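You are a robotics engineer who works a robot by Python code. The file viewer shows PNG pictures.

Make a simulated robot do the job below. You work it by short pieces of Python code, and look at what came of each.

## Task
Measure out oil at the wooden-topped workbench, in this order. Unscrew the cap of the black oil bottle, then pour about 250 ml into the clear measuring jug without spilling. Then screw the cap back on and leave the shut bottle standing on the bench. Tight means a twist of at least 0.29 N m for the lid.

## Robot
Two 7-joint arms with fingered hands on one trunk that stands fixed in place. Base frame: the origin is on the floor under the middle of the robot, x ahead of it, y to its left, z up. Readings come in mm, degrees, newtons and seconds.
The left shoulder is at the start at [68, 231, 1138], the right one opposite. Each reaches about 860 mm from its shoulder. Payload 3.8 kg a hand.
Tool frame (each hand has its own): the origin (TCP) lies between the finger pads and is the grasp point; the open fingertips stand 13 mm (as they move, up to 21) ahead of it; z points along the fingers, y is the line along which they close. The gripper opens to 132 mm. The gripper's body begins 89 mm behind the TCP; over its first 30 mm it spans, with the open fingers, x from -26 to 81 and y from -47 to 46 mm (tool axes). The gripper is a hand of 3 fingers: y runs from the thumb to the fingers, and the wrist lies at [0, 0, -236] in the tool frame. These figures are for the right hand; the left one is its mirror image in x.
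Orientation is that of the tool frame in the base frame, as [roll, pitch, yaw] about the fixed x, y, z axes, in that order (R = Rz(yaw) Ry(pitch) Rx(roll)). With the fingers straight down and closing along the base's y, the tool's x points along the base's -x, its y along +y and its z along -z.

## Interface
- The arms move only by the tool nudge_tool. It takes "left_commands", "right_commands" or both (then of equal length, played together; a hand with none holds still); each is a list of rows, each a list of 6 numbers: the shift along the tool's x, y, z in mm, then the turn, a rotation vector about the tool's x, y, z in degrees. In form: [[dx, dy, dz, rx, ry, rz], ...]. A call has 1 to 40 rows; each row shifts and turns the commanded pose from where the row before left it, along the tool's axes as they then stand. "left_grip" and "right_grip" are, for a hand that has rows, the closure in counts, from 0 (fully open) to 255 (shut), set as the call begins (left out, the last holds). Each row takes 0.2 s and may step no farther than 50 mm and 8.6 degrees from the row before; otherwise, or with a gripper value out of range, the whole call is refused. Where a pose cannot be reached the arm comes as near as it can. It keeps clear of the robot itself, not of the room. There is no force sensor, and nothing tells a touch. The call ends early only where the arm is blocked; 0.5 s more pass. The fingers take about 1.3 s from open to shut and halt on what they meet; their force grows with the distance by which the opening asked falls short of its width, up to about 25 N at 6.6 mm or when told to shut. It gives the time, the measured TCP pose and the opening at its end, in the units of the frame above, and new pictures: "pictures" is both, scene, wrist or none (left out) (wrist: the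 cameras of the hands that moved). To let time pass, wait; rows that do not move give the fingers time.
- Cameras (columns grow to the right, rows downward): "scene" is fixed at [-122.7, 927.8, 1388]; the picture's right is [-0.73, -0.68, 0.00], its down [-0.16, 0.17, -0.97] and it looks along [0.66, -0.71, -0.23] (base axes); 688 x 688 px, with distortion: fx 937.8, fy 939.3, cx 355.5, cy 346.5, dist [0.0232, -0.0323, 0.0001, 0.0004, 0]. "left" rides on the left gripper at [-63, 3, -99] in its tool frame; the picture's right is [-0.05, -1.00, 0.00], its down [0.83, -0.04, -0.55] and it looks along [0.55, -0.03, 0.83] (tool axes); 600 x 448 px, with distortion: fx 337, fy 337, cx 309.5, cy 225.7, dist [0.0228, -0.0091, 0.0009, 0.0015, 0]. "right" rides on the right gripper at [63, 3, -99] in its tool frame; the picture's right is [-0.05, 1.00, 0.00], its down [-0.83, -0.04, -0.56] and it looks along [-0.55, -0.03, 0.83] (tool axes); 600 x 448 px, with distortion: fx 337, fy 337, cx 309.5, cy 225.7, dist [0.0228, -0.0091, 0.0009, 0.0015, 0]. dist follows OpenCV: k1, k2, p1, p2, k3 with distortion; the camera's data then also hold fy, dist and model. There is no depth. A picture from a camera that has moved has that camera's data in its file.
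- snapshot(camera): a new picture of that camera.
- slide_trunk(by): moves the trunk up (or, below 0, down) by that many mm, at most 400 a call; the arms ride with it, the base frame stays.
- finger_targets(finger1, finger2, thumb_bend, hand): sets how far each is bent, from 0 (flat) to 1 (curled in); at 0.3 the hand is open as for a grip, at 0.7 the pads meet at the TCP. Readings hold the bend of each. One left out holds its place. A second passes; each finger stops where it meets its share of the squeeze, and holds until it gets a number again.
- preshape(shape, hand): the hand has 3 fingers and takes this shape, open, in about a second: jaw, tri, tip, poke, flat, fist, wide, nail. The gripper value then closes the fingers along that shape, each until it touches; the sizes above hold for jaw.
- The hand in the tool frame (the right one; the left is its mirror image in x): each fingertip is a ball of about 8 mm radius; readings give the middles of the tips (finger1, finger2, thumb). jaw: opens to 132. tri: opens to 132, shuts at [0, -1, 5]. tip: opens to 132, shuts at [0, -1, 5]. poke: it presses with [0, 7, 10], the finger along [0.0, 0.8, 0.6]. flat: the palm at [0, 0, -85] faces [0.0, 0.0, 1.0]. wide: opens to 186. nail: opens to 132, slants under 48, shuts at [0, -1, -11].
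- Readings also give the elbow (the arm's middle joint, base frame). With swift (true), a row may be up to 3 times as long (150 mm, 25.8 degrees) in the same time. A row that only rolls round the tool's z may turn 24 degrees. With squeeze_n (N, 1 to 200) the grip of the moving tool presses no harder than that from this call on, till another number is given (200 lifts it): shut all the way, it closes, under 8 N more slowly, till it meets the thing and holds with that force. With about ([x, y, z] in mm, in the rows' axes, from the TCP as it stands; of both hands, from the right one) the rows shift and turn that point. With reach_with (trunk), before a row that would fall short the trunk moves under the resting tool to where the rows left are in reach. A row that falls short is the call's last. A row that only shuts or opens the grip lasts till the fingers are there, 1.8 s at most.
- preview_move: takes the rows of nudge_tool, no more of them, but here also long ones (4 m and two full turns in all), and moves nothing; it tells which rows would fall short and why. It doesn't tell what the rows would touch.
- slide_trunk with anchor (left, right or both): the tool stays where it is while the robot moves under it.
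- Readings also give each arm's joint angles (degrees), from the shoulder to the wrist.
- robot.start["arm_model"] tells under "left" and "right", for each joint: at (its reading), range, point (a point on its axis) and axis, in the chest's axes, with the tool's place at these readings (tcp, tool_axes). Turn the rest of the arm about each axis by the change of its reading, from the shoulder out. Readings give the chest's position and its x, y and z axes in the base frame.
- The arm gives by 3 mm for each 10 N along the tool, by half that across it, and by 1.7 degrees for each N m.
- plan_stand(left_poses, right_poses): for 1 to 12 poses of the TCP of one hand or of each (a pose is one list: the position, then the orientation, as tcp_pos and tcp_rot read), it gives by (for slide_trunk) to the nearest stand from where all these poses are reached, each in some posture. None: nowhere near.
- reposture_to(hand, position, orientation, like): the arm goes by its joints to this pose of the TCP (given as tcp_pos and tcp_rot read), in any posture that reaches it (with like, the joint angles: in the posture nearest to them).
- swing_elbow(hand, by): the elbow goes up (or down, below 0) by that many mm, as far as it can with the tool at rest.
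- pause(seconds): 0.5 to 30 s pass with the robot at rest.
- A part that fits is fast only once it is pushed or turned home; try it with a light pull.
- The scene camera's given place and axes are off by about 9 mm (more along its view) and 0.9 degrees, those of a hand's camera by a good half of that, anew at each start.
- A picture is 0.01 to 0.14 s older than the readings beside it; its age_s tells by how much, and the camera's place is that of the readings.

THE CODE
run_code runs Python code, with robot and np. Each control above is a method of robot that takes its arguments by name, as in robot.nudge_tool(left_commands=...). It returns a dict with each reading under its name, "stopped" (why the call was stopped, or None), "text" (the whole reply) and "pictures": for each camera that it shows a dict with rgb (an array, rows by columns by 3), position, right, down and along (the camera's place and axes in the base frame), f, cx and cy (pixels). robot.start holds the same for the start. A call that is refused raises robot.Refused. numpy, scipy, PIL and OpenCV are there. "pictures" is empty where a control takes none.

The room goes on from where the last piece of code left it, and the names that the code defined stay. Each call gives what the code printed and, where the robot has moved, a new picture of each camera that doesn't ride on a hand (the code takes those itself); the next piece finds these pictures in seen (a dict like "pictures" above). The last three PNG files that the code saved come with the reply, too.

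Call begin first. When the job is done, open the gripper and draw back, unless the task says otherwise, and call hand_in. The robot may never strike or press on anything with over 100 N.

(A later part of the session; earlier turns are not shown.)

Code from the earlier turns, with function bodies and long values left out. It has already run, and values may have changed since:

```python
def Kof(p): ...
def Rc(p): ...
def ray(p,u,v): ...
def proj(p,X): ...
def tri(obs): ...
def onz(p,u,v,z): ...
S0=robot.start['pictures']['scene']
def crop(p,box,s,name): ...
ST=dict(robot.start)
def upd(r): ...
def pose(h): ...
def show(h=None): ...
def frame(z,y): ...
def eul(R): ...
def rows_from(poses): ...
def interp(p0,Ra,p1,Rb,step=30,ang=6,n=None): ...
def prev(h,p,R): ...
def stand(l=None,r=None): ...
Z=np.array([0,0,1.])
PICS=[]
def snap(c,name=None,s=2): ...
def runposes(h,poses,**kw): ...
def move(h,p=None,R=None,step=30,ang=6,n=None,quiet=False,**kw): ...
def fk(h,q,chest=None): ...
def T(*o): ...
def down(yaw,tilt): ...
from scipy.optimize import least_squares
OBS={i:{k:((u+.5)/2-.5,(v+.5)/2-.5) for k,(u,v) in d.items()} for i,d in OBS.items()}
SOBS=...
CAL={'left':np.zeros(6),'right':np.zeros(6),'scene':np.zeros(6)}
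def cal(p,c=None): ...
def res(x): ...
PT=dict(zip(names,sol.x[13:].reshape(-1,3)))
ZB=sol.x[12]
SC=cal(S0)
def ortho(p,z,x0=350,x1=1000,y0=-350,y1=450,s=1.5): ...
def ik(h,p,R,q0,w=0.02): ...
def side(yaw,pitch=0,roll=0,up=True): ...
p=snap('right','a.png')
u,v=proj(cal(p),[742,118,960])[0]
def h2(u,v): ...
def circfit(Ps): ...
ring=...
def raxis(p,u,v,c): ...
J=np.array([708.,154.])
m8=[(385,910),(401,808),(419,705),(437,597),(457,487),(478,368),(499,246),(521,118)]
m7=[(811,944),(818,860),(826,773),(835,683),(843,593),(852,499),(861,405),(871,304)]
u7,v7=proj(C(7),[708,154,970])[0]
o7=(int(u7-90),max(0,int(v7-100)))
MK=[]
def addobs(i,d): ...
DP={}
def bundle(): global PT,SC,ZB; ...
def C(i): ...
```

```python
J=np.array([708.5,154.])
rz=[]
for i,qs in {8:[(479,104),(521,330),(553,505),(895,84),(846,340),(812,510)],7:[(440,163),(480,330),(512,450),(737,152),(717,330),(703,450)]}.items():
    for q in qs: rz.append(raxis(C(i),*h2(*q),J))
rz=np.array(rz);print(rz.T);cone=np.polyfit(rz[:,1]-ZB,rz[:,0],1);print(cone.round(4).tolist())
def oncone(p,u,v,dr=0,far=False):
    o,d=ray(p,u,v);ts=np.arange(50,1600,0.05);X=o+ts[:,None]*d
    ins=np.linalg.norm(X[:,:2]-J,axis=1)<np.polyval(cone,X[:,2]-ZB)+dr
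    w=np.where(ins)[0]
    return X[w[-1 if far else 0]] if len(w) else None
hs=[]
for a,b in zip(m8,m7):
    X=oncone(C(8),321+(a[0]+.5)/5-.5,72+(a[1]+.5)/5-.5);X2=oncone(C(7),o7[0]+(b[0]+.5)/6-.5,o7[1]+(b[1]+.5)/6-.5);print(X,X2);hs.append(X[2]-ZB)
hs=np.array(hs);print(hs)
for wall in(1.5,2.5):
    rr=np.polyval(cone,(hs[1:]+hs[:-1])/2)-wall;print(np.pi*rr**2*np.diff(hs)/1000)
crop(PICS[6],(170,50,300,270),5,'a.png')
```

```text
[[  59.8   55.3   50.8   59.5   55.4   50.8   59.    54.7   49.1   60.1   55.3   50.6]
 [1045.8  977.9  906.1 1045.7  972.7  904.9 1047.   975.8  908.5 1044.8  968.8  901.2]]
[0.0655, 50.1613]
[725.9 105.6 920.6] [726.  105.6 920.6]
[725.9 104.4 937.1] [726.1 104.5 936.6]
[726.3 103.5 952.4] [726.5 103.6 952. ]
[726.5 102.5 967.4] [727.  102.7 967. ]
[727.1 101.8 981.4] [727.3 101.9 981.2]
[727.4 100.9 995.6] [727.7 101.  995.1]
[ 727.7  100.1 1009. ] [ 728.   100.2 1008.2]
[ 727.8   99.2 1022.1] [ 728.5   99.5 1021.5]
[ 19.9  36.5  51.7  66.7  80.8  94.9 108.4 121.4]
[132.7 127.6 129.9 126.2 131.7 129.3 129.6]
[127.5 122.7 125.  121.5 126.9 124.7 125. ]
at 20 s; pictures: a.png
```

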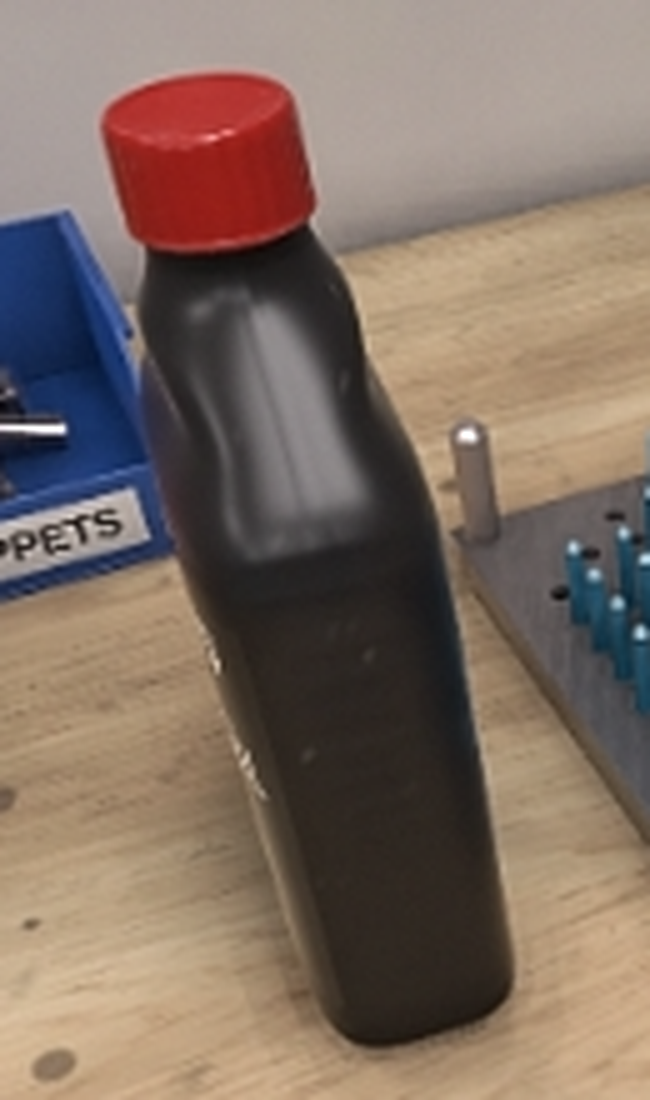

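```python
B0=np.array([780.,-14.,ZB])
def ax(yaw): a=np.radians(yaw);return np.array([np.cos(a),np.sin(a),0]),np.array([-np.sin(a),np.cos(a),0])
u_,v_=ax(44)
move('right',[590,-30,1020],side(55))
move('right',B0-u_*170+Z*140,side(44,-8)); snap('right','a.png')
move('right',B0-u_*130+Z*105,side(44)); snap('right','b.png');
```

```text
right err [-0.8 -2.4 -1. ] [-0.3 -0.  -0.1]
right [589.2, -32.4, 1019.0] [142.1, -89.7, 92.8] gap 131.8 q [66.2, 62.4, -46.5, 112.6, 25.9, -6.1, 136.3] el [274.4, -466.6, 1010.1] t 21.2
right err [ 0.9 -1.1 -0.4] [-0.1 -0.  -0.1]
right [658.6, -133.2, 1040.3] [0.8, -82.1, -136.9] gap 131.8 q [57.4, 61.3, -33.3, 101.9, 25.1, 1.7, 133.3] el [251.9, -478.5, 983.9] t 22.7
pic 9 right
right err [-0.5  3.   1.6] [ 0.3 -0.4  0.1]
right [686.0, -101.3, 1007.3] [-0.3, -89.5, -135.6] gap 131.8 q [67.4, 60.3, -45.1, 96.3, 27.0, -1.8, 134.5] el [286.4, -458.9, 1005.4] t 23.6
pic 10 right
at 24 s; pictures: scene, a.png, b.png
```

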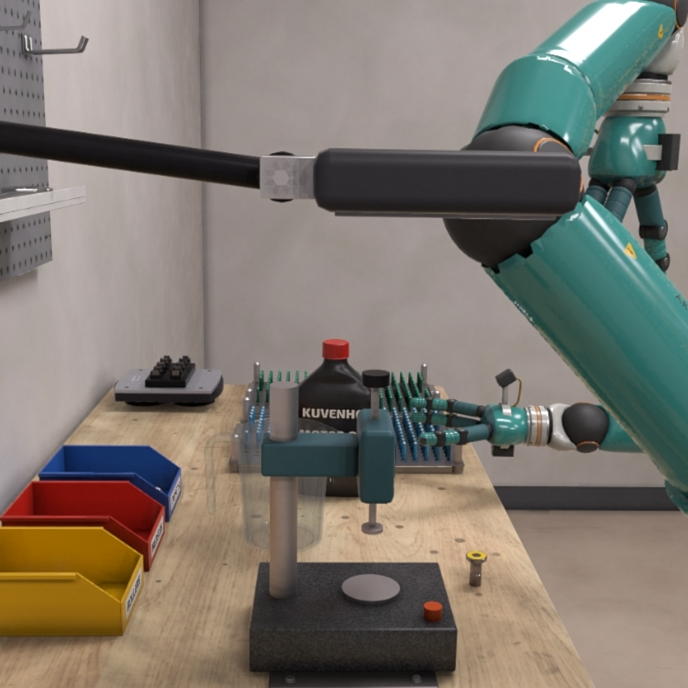

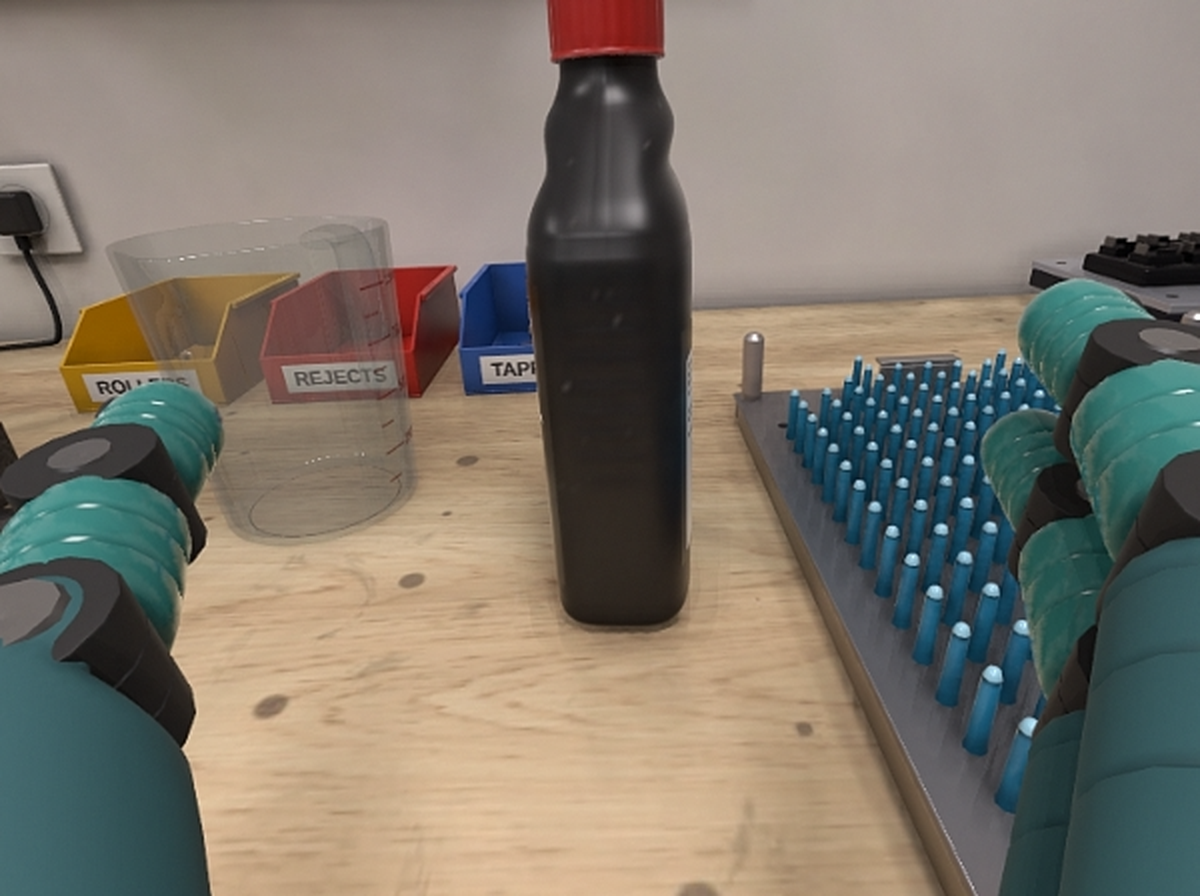

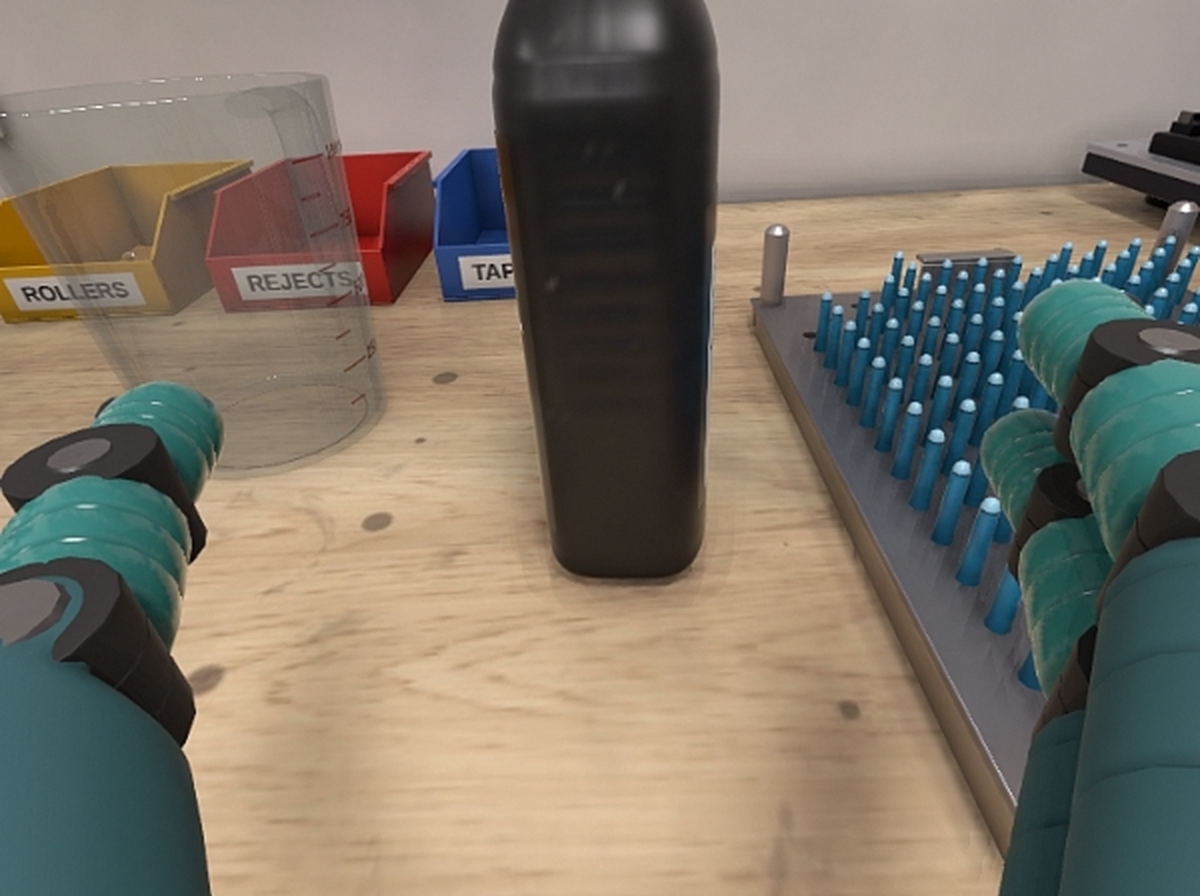

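```python
crop(PICS[10],(130,55,210,220),7,'a.png')
addobs(9,dict(k5=(467,460),k9=(446,513),k4=(412,580),k3=(270,706),k8=(804,728)))
addobs(10,dict(k5=(445,377),k9=(420,440),k4=(377,521),k8=(850,710)))
bundle()
def onplane(p,u,v,p0,n):
    o,d=ray(p,u,v);return o+d*((p0-o)@n)/(d@n)
def loc(X): return np.round([(X-B0)@u_,(X-B0)@v_,X[2]-ZB],1)
for i,qs in {9:[(550,57),(665,53),(547,0),(663,0),(560,62),(657,60),(527,250),(691,250),(555,560),(688,560)],10:[(493,90),(719,80),(521,330),(712,330),(549,530),(705,530)]}.items():
    for q in qs: print(i,q,loc(onplane(C(i),*h2(*q),B0,u_)))
print(loc(onz(C(9),*h2(625,626),ZB)),loc(onz(C(10),*h2(628,577),ZB)))
for q in [(322.5,345),(349,345),(336,340),(336,359),(299,400),(299.5,384)]: print(q,loc(onplane(SC,*q,B0,v_)))
```

```text
[0.96, 1.12, 6.6, -0.06, 0.43, -0.32, -0.0, 0.0, -0.0, 0.0, 0.0, 0.0, 3.49, -8.14, -12.12, 1.45, 0.38, -1.01, 901.08] rms 0.6601566157927009 max 6.389508954508756
0 [0.21, -0.15, 0.29, 0.09, -0.01, -0.01] 0.3
1 [-0.57, -0.14, 0.15, 0.02, -0.02, -0.07] 0.9
2 [0.09, -0.18, 0.06, -0.03, 0.03, 0.1] 0.3
3 [-0.1, 0.19, 0.15, -0.13, 0.03, -0.01] 0.7
4 [0.19, 0.03, -0.23, 0.04, -0.11, 0.05] 0.8
5 [0.0, 0.22, -0.63, 0.05, -0.0, -0.09] 2.6
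6 [-0.04, -0.08, -0.02, 0.04, 0.04, 0.02] 0.4
7 [0.69, 0.2, -0.31, 0.02, 0.19, 0.06] 0.6
8 [-0.15, -0.16, 0.21, -0.02, -0.03, -0.03] 0.5
9 [-0.24, 0.36, -0.15, -0.12, -0.02, 0.04] 0.3
10 [0.02, -0.23, 0.48, -0.02, 0.0, -0.08] 0.4
9 (550, 57) [  0.   19.  205.3]
9 (665, 53) [ -0.  -20.6 204.7]
9 (547, 0) [ -0.   18.5 221.6]
9 (663, 0) [ -0.  -20.1 219.9]
9 (560, 62) [  0.   15.6 203.7]
9 (657, 60) [  0.  -17.8 202.8]
9 (527, 250) [ -0.   33.6 141.6]
9 (691, 250) [  0.  -29.9 138.8]
9 (555, 560) [ 0.  35.1 -3.5]
9 (688, 560) [  0.  -28.9  -6.2]
10 (493, 90) [ -0.   35.5 144.4]
10 (719, 80) [  0.  -30.1 144. ]
10 (521, 330) [-0.  36.5 69.9]
10 (712, 330) [ -0.  -30.8  66.9]
10 (549, 530) [ -0.   35.7 -21.5]
10 (705, 530) [ -0.  -30.8 -24.6]
[-53.1   1.6   0. ] [-52.6   2.1   0. ]
(322.5, 345) [ 18.    0.  219.8]
(349, 345) [-20.    0.  220.4]
(336, 340) [ -1.2  -0.  227.4]
(336, 359) [ -1.6  -0.  199.6]
(299, 400) [ 51.1  -0.  138. ]
(299.5, 384) [ 50.5   0.  161.9]
at 24 s; pictures: a.png
```

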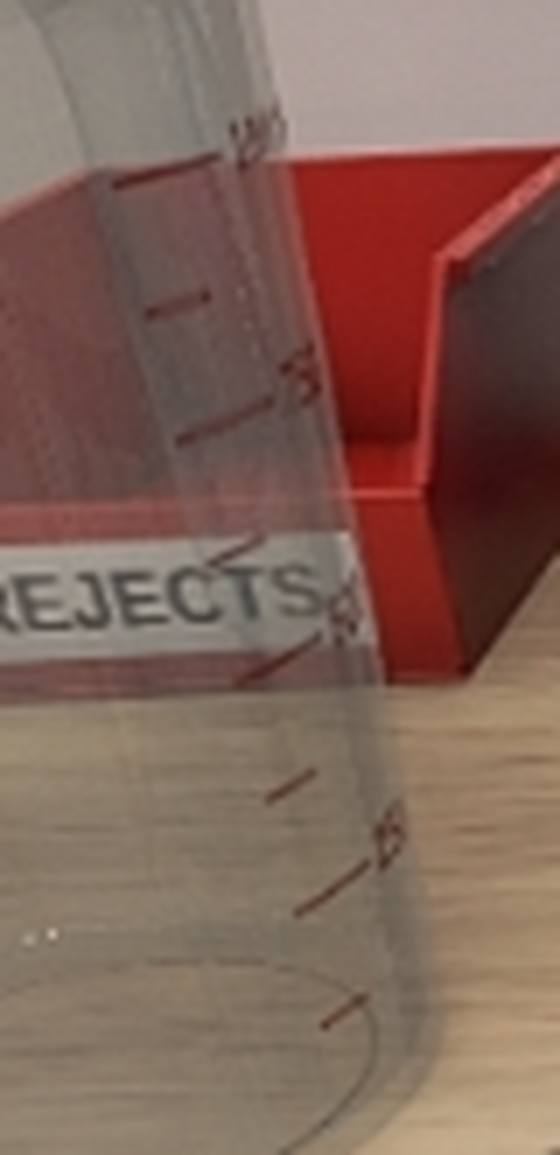

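```python
B0=B0-u_*1-v_*0.3;B0[2]=ZB;BY=42.5;u_,v_=ax(BY)
move('right',B0-u_*90+Z*100,side(BY),step=15)
move('right',B0-u_*3+Z*100,side(BY),step=12)
snap('right','a.png');
```

```text
right err [ 0.6 -1.3 -1.1] [0.1 0.1 0.1]
right [713.7, -77.0, 1000.0] [-92.4, -89.9, -45.0] gap 131.8 q [71.0, 54.0, -46.6, 90.2, 26.3, -3.8, 132.9] el [308.3, -428.6, 995.8] t 24.6
right err [-1.  -0.4 -0.7] [0.2 0.  0. ]
right [776.3, -17.3, 1000.4] [-53.4, -89.8, -84.1] gap 131.8 q [84.1, 42.5, -56.4, 69.3, 28.8, 1.7, 132.6] el [363.4, -352.5, 1016.0] t 26.7
pic 11 right
at 27 s; pictures: scene, a.png
```

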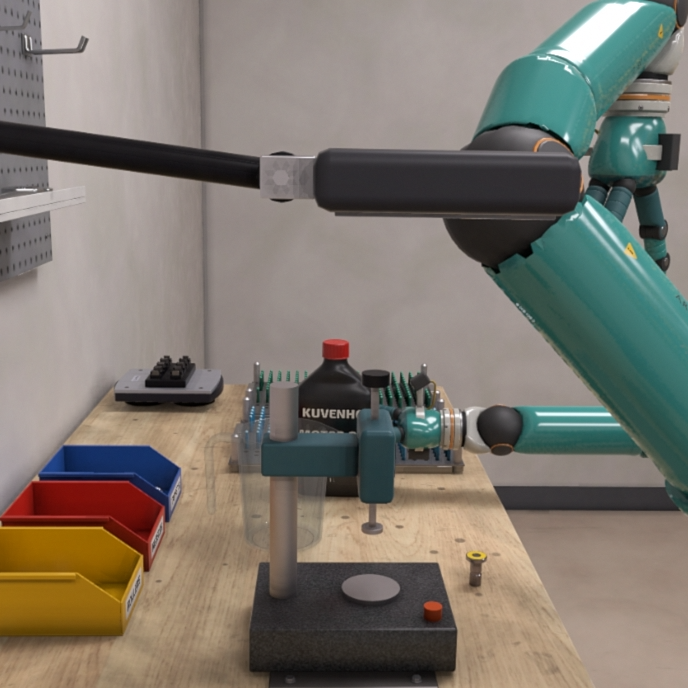

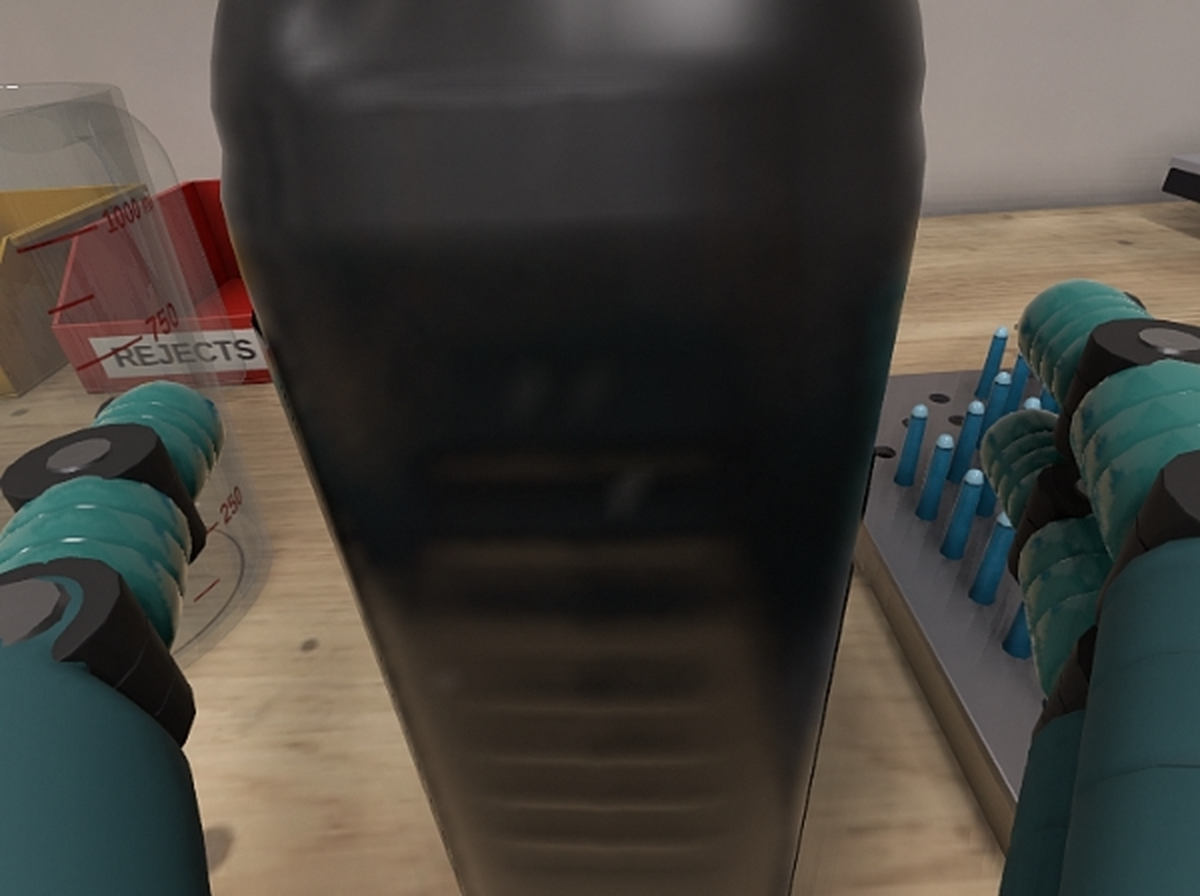

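```python
def grip(h,g,sq=None,n=1):
    kw={h+'_commands':[[0]*6]*n,h+'_grip':g}
    if sq: kw['squeeze_n']=sq
    r=upd(robot.nudge_tool(**kw));print(h,'gap',r[h+'_finger_gap'],r[h+'_bend'],r[h+'_fingertips']);return r
grip('right',255,6,1); grip('right',255,6,4)
r=grip('right',255,200,3);show('right');print(r['text'][-300:])
snap('right','a.png');
```

```text
right gap 53.1 [0.52, 0.53, 0.55] [[12.2, 37.6, 5.1], [-11.7, 37.4, 5.1], [-0.4, -34.3, 4.2]]
right gap 53.2 [0.52, 0.52, 0.55] [[12.2, 37.6, 5.1], [-11.7, 37.4, 5.1], [-0.4, -34.3, 4.2]]
right gap 51.6 [0.53, 0.53, 0.56] [[12.0, 36.2, 5.6], [-12.3, 35.8, 5.1], [0.3, -31.3, 4.6]]
right [776.6, -17.1, 1000.3] [-71.2, -89.9, -66.2] gap 51.6 q [84.2, 42.4, -56.3, 69.3, 28.8, 1.7, 132.6] el [363.4, -352.5, 1016.0] t 32.8
[84.2, 42.4, -56.3, 69.3, 28.8, 1.7, 132.6]
right_elbow: [363.4, -352.5, 1016.0]
right joints allow a turn about the tool's z of: [90.0, -360.0]
trunk travel left (down, up): [-410.0, 71.0]
chest position: [29.3, 0.6, 1111.5]
chest axes: [[0.9246, 0.0, -0.381], [0.0, 1.0, 0.0], [0.381, 0.0, 0.9246]]
pic 12 right
at 33 s; pictures: scene, a.png
```

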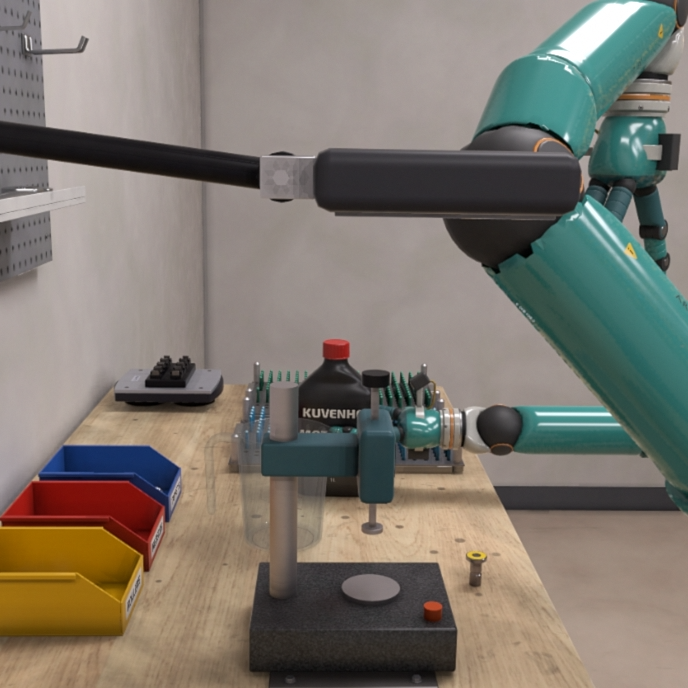

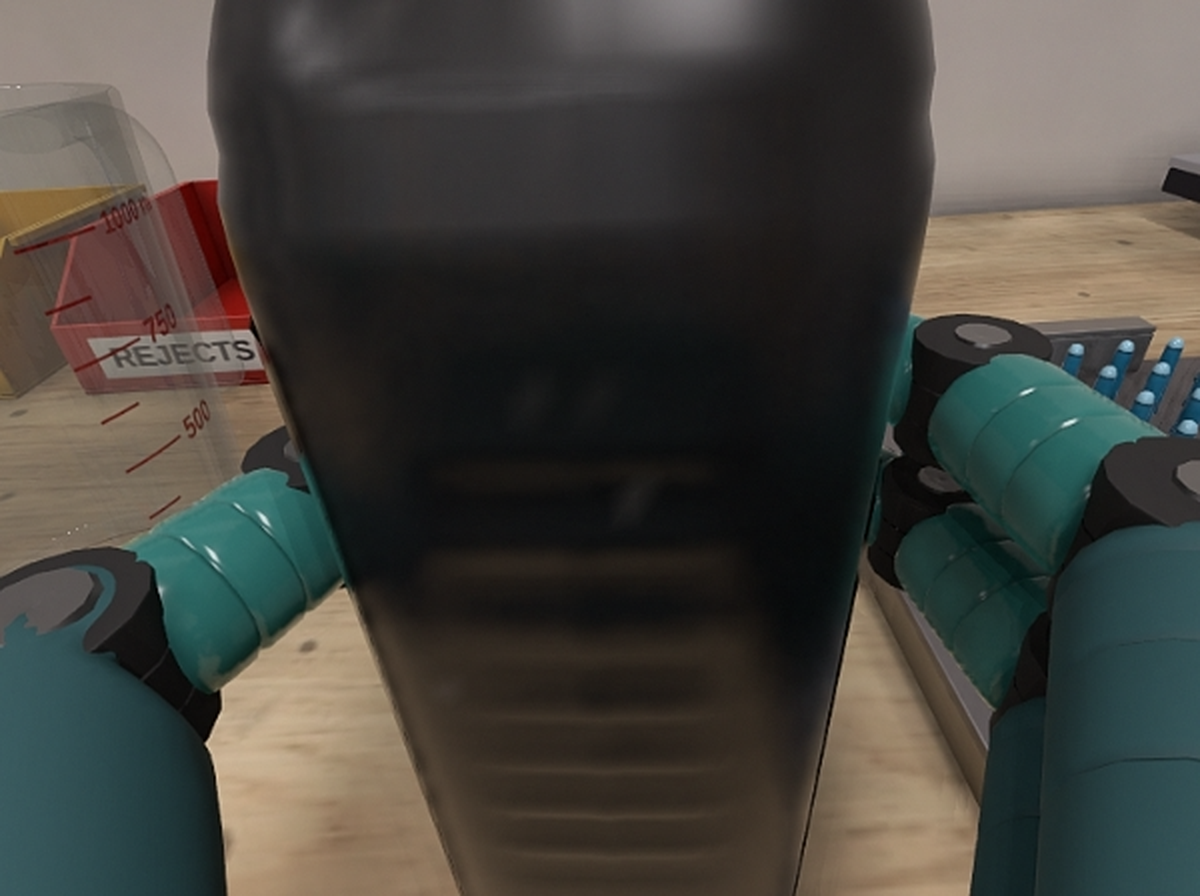

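```python
G0=pose('right')
BinR=np.array([-100.,2.0,2.5])  # bottle foot centre in right tool frame
print(G0[0]+G0[1].apply(BinR),B0)
for xy in [(540,0),(520,10),(500,0),(560,20)]:
    q=ST['left_joint angles']
    for z in(1200,1112):
        q,e,el=ik('left',np.array([*xy,z]),down(0,0),q);print(xy,z,q,round(e,1),el)
    q,e,el=ik('right',np.array([*xy,1000]),side(BY),ST['right_joint angles']);print('   R',q,round(e,1),el)
prev('left',[520,10,1200],down(0,0));
```

```text
[779.7 -16.7 900.3] [779.5 -14.9 901.1]
(540, 0) 1200 [148.4  27.6 -91.3  38.8 -56.6 110.1 -44.2] 0.0 [ 331.5  179.1 1318.6]
(540, 0) 1112 [142.   34.9 -92.2  60.5 -57.7  97.2 -34.9] 0.0 [ 351.7  226.1 1295.5]
   R [ 51.1  44.2 -35.4 127.4   3.7 -34.9 137.7] 0.0 [ 245.7 -414.7  900.1]
(520, 10) 1200 [148.6  33.9 -89.2  50.9 -55.9 108.3 -38. ] 0.0 [ 329.8  213.4 1327.3]
(520, 10) 1112 [142.1  39.3 -90.6  68.9 -57.9  96.3 -30.7] 0.0 [ 348.4  250.1 1300.3]
   R [ 50.1  42.5 -36.5 130.7   1.  -38.5 137.9] 0.0 [ 241.5 -407.9  890.9]
(500, 0) 1200 [149.4  35.2 -88.   56.6 -54.8 107.1 -33.3] 0.0 [ 326.4  220.1 1332.4]
(500, 0) 1112 [142.9  39.8 -89.7  73.3 -57.3  95.4 -26.7] 0.0 [ 345.5  252.2 1304.6]
   R [ 46.9  43.8 -35.6 134.9   0.4 -39.6 137.8] 0.0 [ 226.4 -418.4  887.7]
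(560, 20) 1200 [147.4  26.2 -93.2  31.4 -57.7 111.8 -50.6] 0.1 [ 335.   172.3 1311.3]
(560, 20) 1112 [141.3  35.3 -93.7  56.5 -58.1  98.  -39.7] 0.0 [ 354.1  229.2 1291.5]
   R [ 55.   41.1 -37.3 122.5   3.3 -34.6 137.6] 0.0 [ 264.4 -394.4  900.9]
every row is in reach
left fingertips at the last pose, as now bent (base frame): [[532.0, 83.0, 1195.0], [508.0, 83.0, 1195.0], [521.0, -66.0, 1196.0]]
at 33 s; pictures: scene
```

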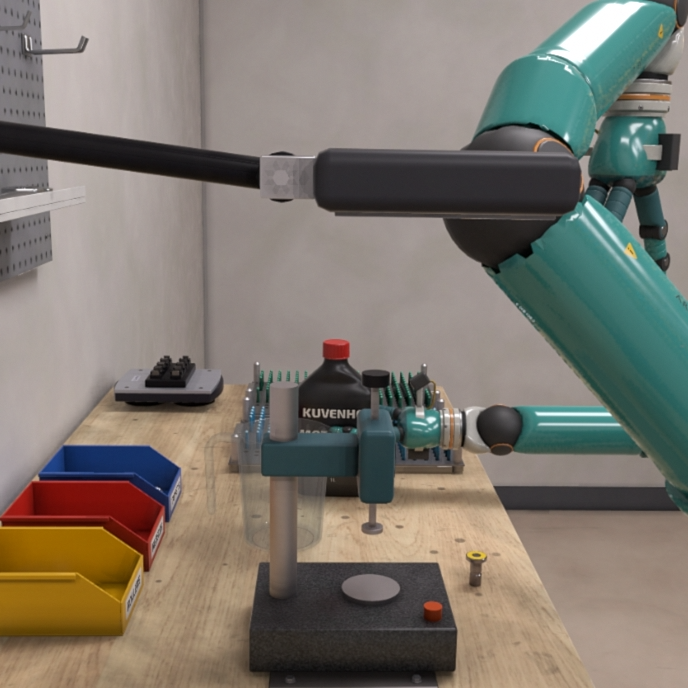

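```python
move('right',G0[0]+Z*30,side(BY),step=8)
p=snap('right','a.png');s=snap('scene');crop(s,(270,290,450,520),5,'b.png');print(ST['right_fingertips'])
```

```text
right err [1.7 0.1 0.3] [-0.2  0.4 -0.1]
right [778.3, -17.0, 1030.6] [-161.3, -89.6, 23.7] gap 51.6 q [87.8, 44.8, -58.6, 71.3, 31.2, -0.6, 134.2] el [363.0, -356.2, 1037.3] t 34.0
pic 13 right
pic 14 scene
[[12.0, 36.2, 5.6], [-12.3, 35.8, 5.1], [0.3, -31.3, 4.6]]
at 34 s; pictures: scene, a.png, b.png
```

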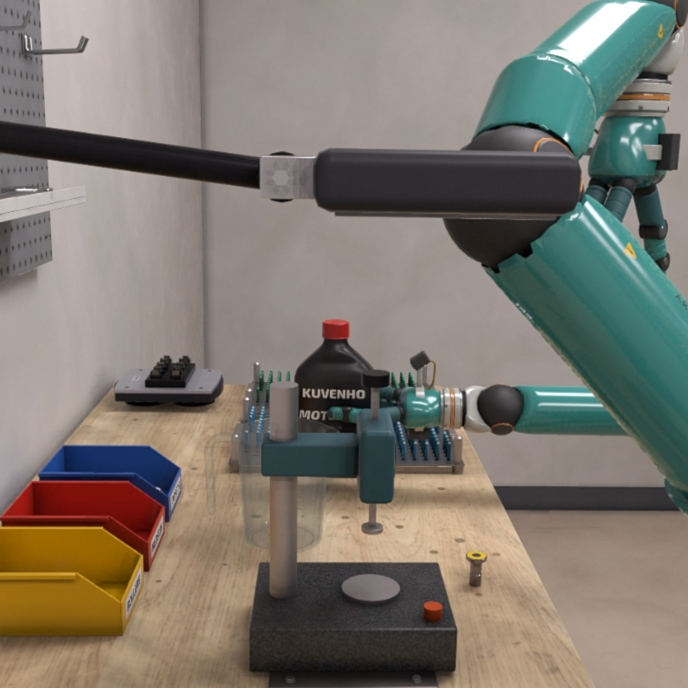

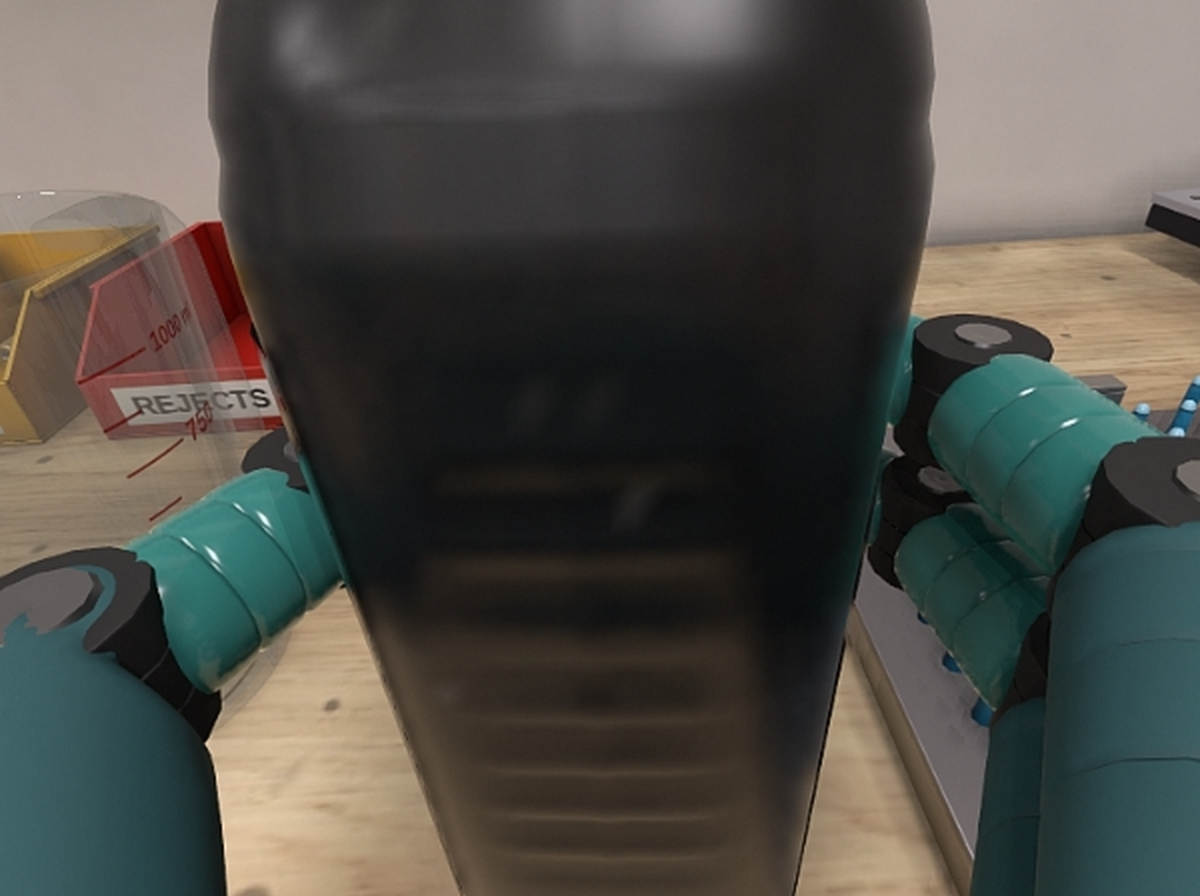

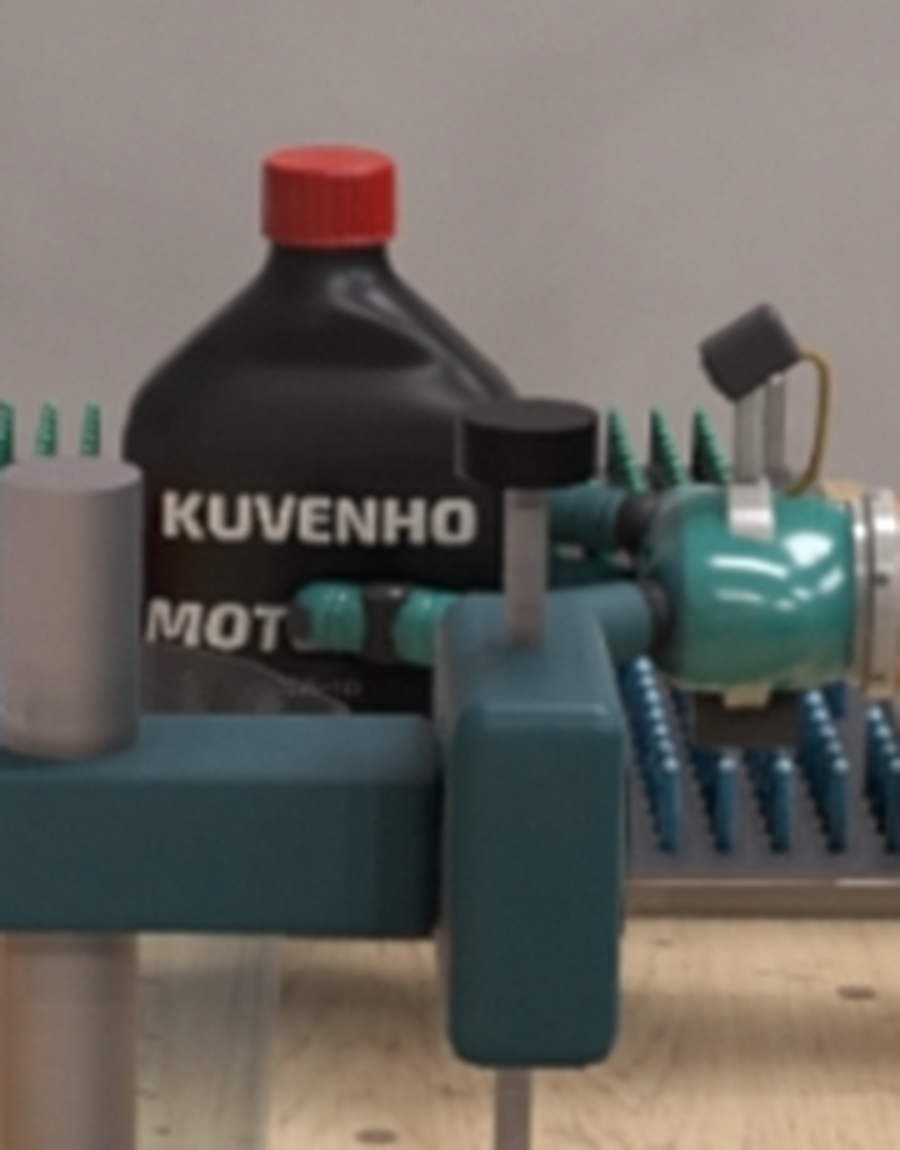

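```python
N0=np.array([535.,5,ZB])
def tcp_for(foot,R): return np.array(foot)-R.apply(BinR)
Rn=side(BY)
move('right',tcp_for(N0+Z*30,Rn),Rn,step=15)
move('right',tcp_for(N0-Z*0.5,Rn),Rn,step=5)
move('left',[420,80,1260],down(0,0)); snap('left','a.png')
move('left',[500,20,1220],down(-90,0)); snap('left','b.png');
```

```text
right err [ 1.3  0.9 -1. ] [ 0.2  0.  -0.2]
right [533.1, 5.7, 1030.1] [-60.7, -89.8, -77.0] gap 51.6 q [56.2, 46.5, -37.0, 131.0, 4.1, -40.7, 142.3] el [268.1, -418.5, 921.0] t 37.9
right err [-1.1 -1.  -0.9] [-0.2 -0.2 -0.1]
right [530.7, 3.8, 999.7] [79.0, -89.7, 143.4] gap 51.6 q [51.7, 44.9, -37.4, 129.3, 0.4, -36.8, 140.8] el [247.2, -415.1, 903.4] t 39.5
left err [ 1.7 -1.  -1.6] [-0.   0.1  0. ]
left [421.7, 79.0, 1258.4] [-180.0, -0.1, -180.0] gap 131.7 q [153.7, 52.3, -80.7, 75.7, -50.1, 114.1, -24.3] el [290.4, 310.1, 1357.3] t 41.2
pic 15 left
left err [-1.8  0.7  0.5] [ 0.3 -0.2  0.3]
left [498.2, 20.7, 1220.5] [179.8, -0.3, 90.3] gap 131.7 q [148.2, 36.9, -81.4, 55.2, -59.4, 112.8, -123.3] el [329.4, 230.3, 1328.5] t 44.7
pic 16 left
at 45 s; pictures: scene, a.png, b.png
```

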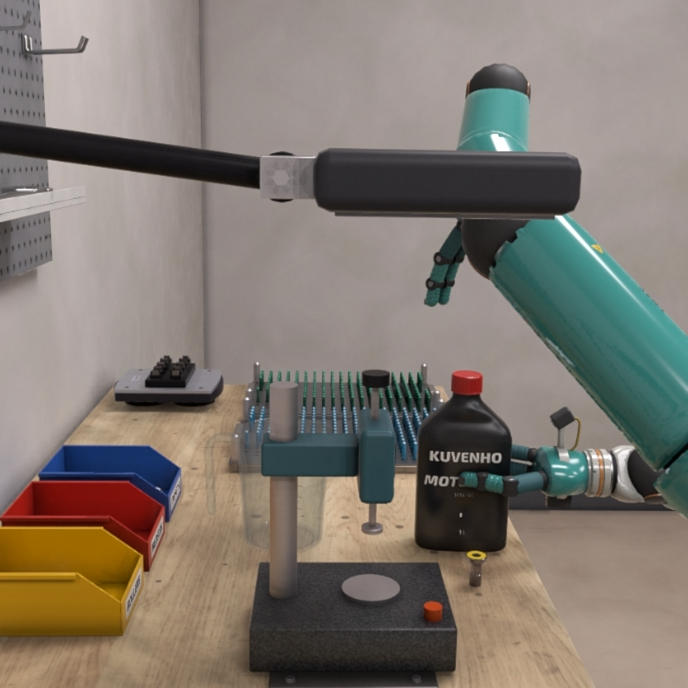

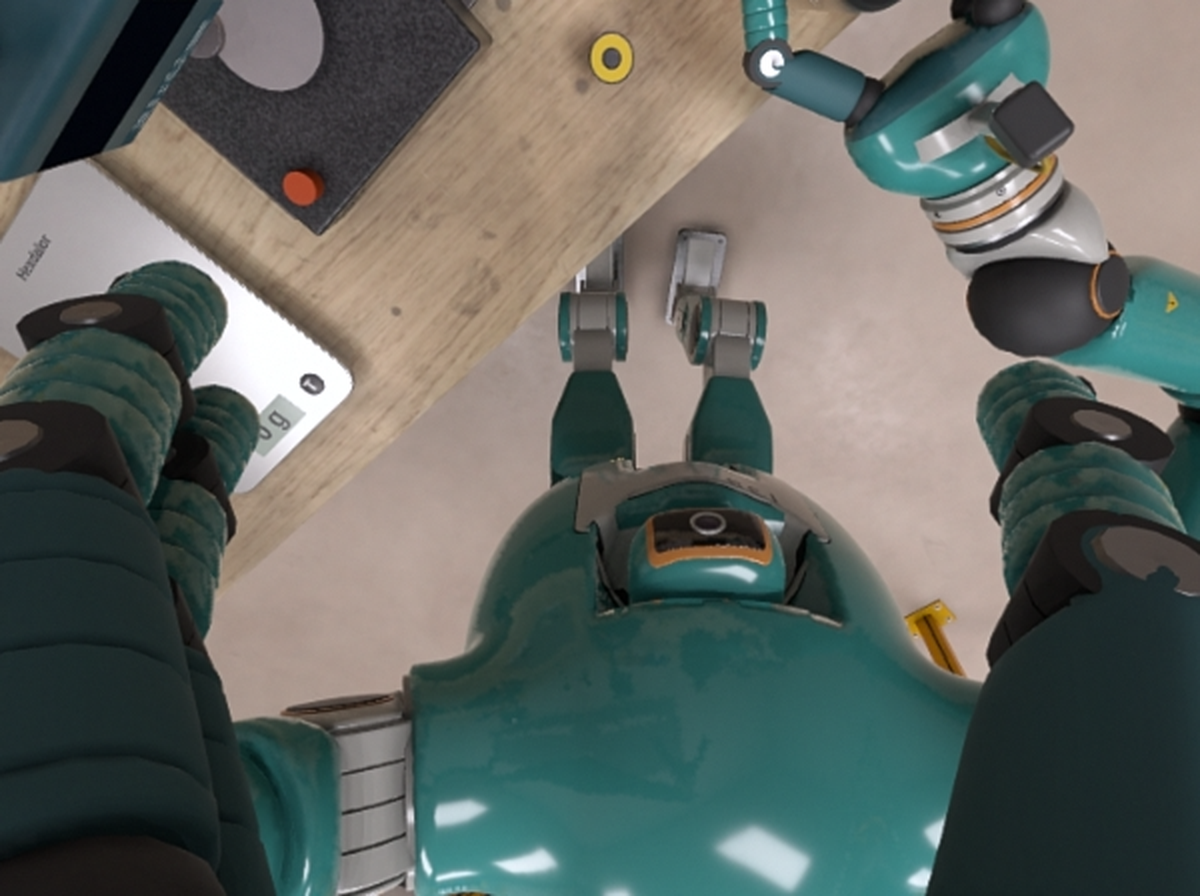

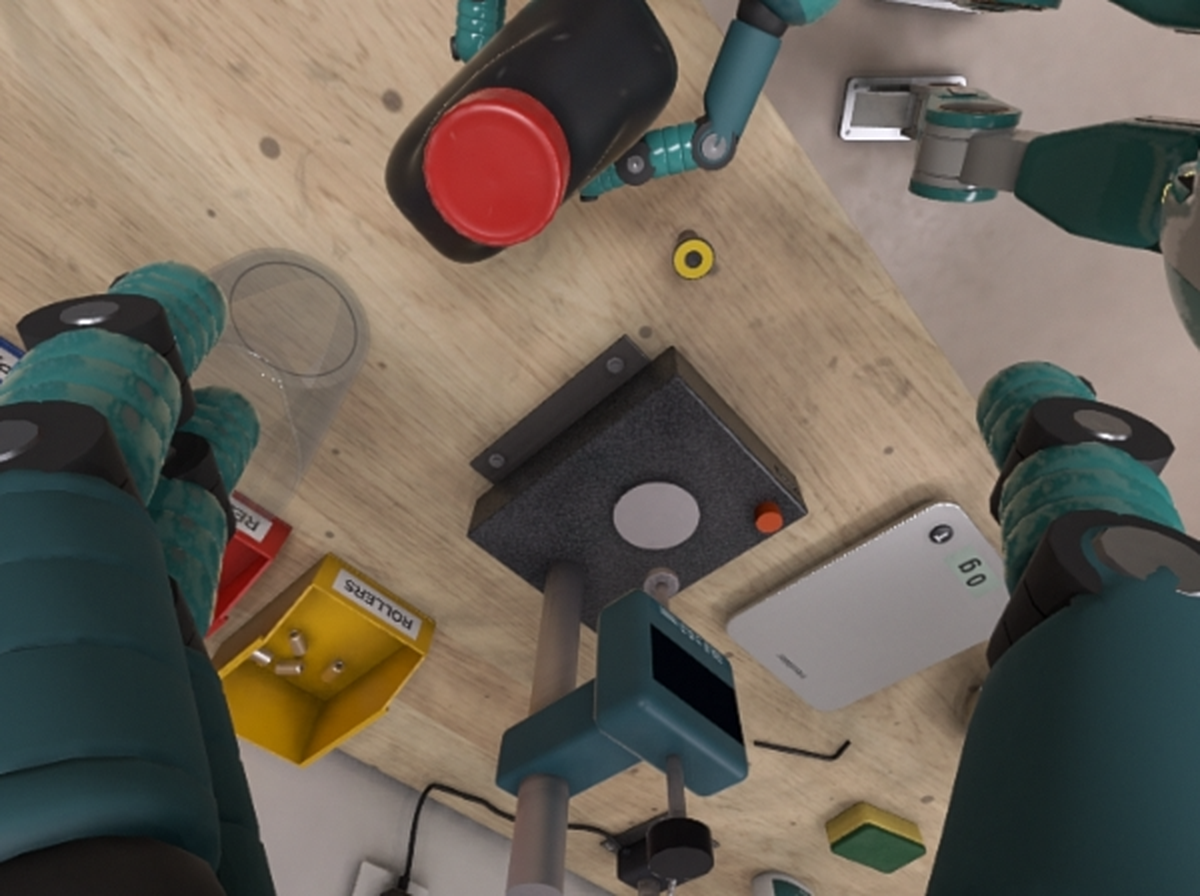

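```python
move('left',[530,5,1185],down(90,0),ang=8); snap('left','a.png')
move('left',[530,5,1185],down(180,0),ang=8); snap('left','b.png');
```

```text
left err [ 0.4 -0.3  1.7] [-0.4  0.  -0.1]
left [530.4, 4.7, 1186.7] [180.0, -0.4, -90.1] gap 131.7 q [155.1, 31.3, -109.3, 49.4, -40.6, 100.7, 45.0] el [312.4, 196.0, 1346.8] t 49.8
pic 17 left
left err [ 1.  -0.8 -0.9] [ 0.   0.2 -0.1]
left [531.0, 4.2, 1184.1] [-180.0, 0.2, -0.1] gap 131.7 q [157.8, 29.6, -118.1, 49.2, -33.6, 98.5, 131.9] el [303.8, 187.4, 1354.8] t 52.7
pic 18 left
at 53 s; pictures: scene, a.png, b.png
```

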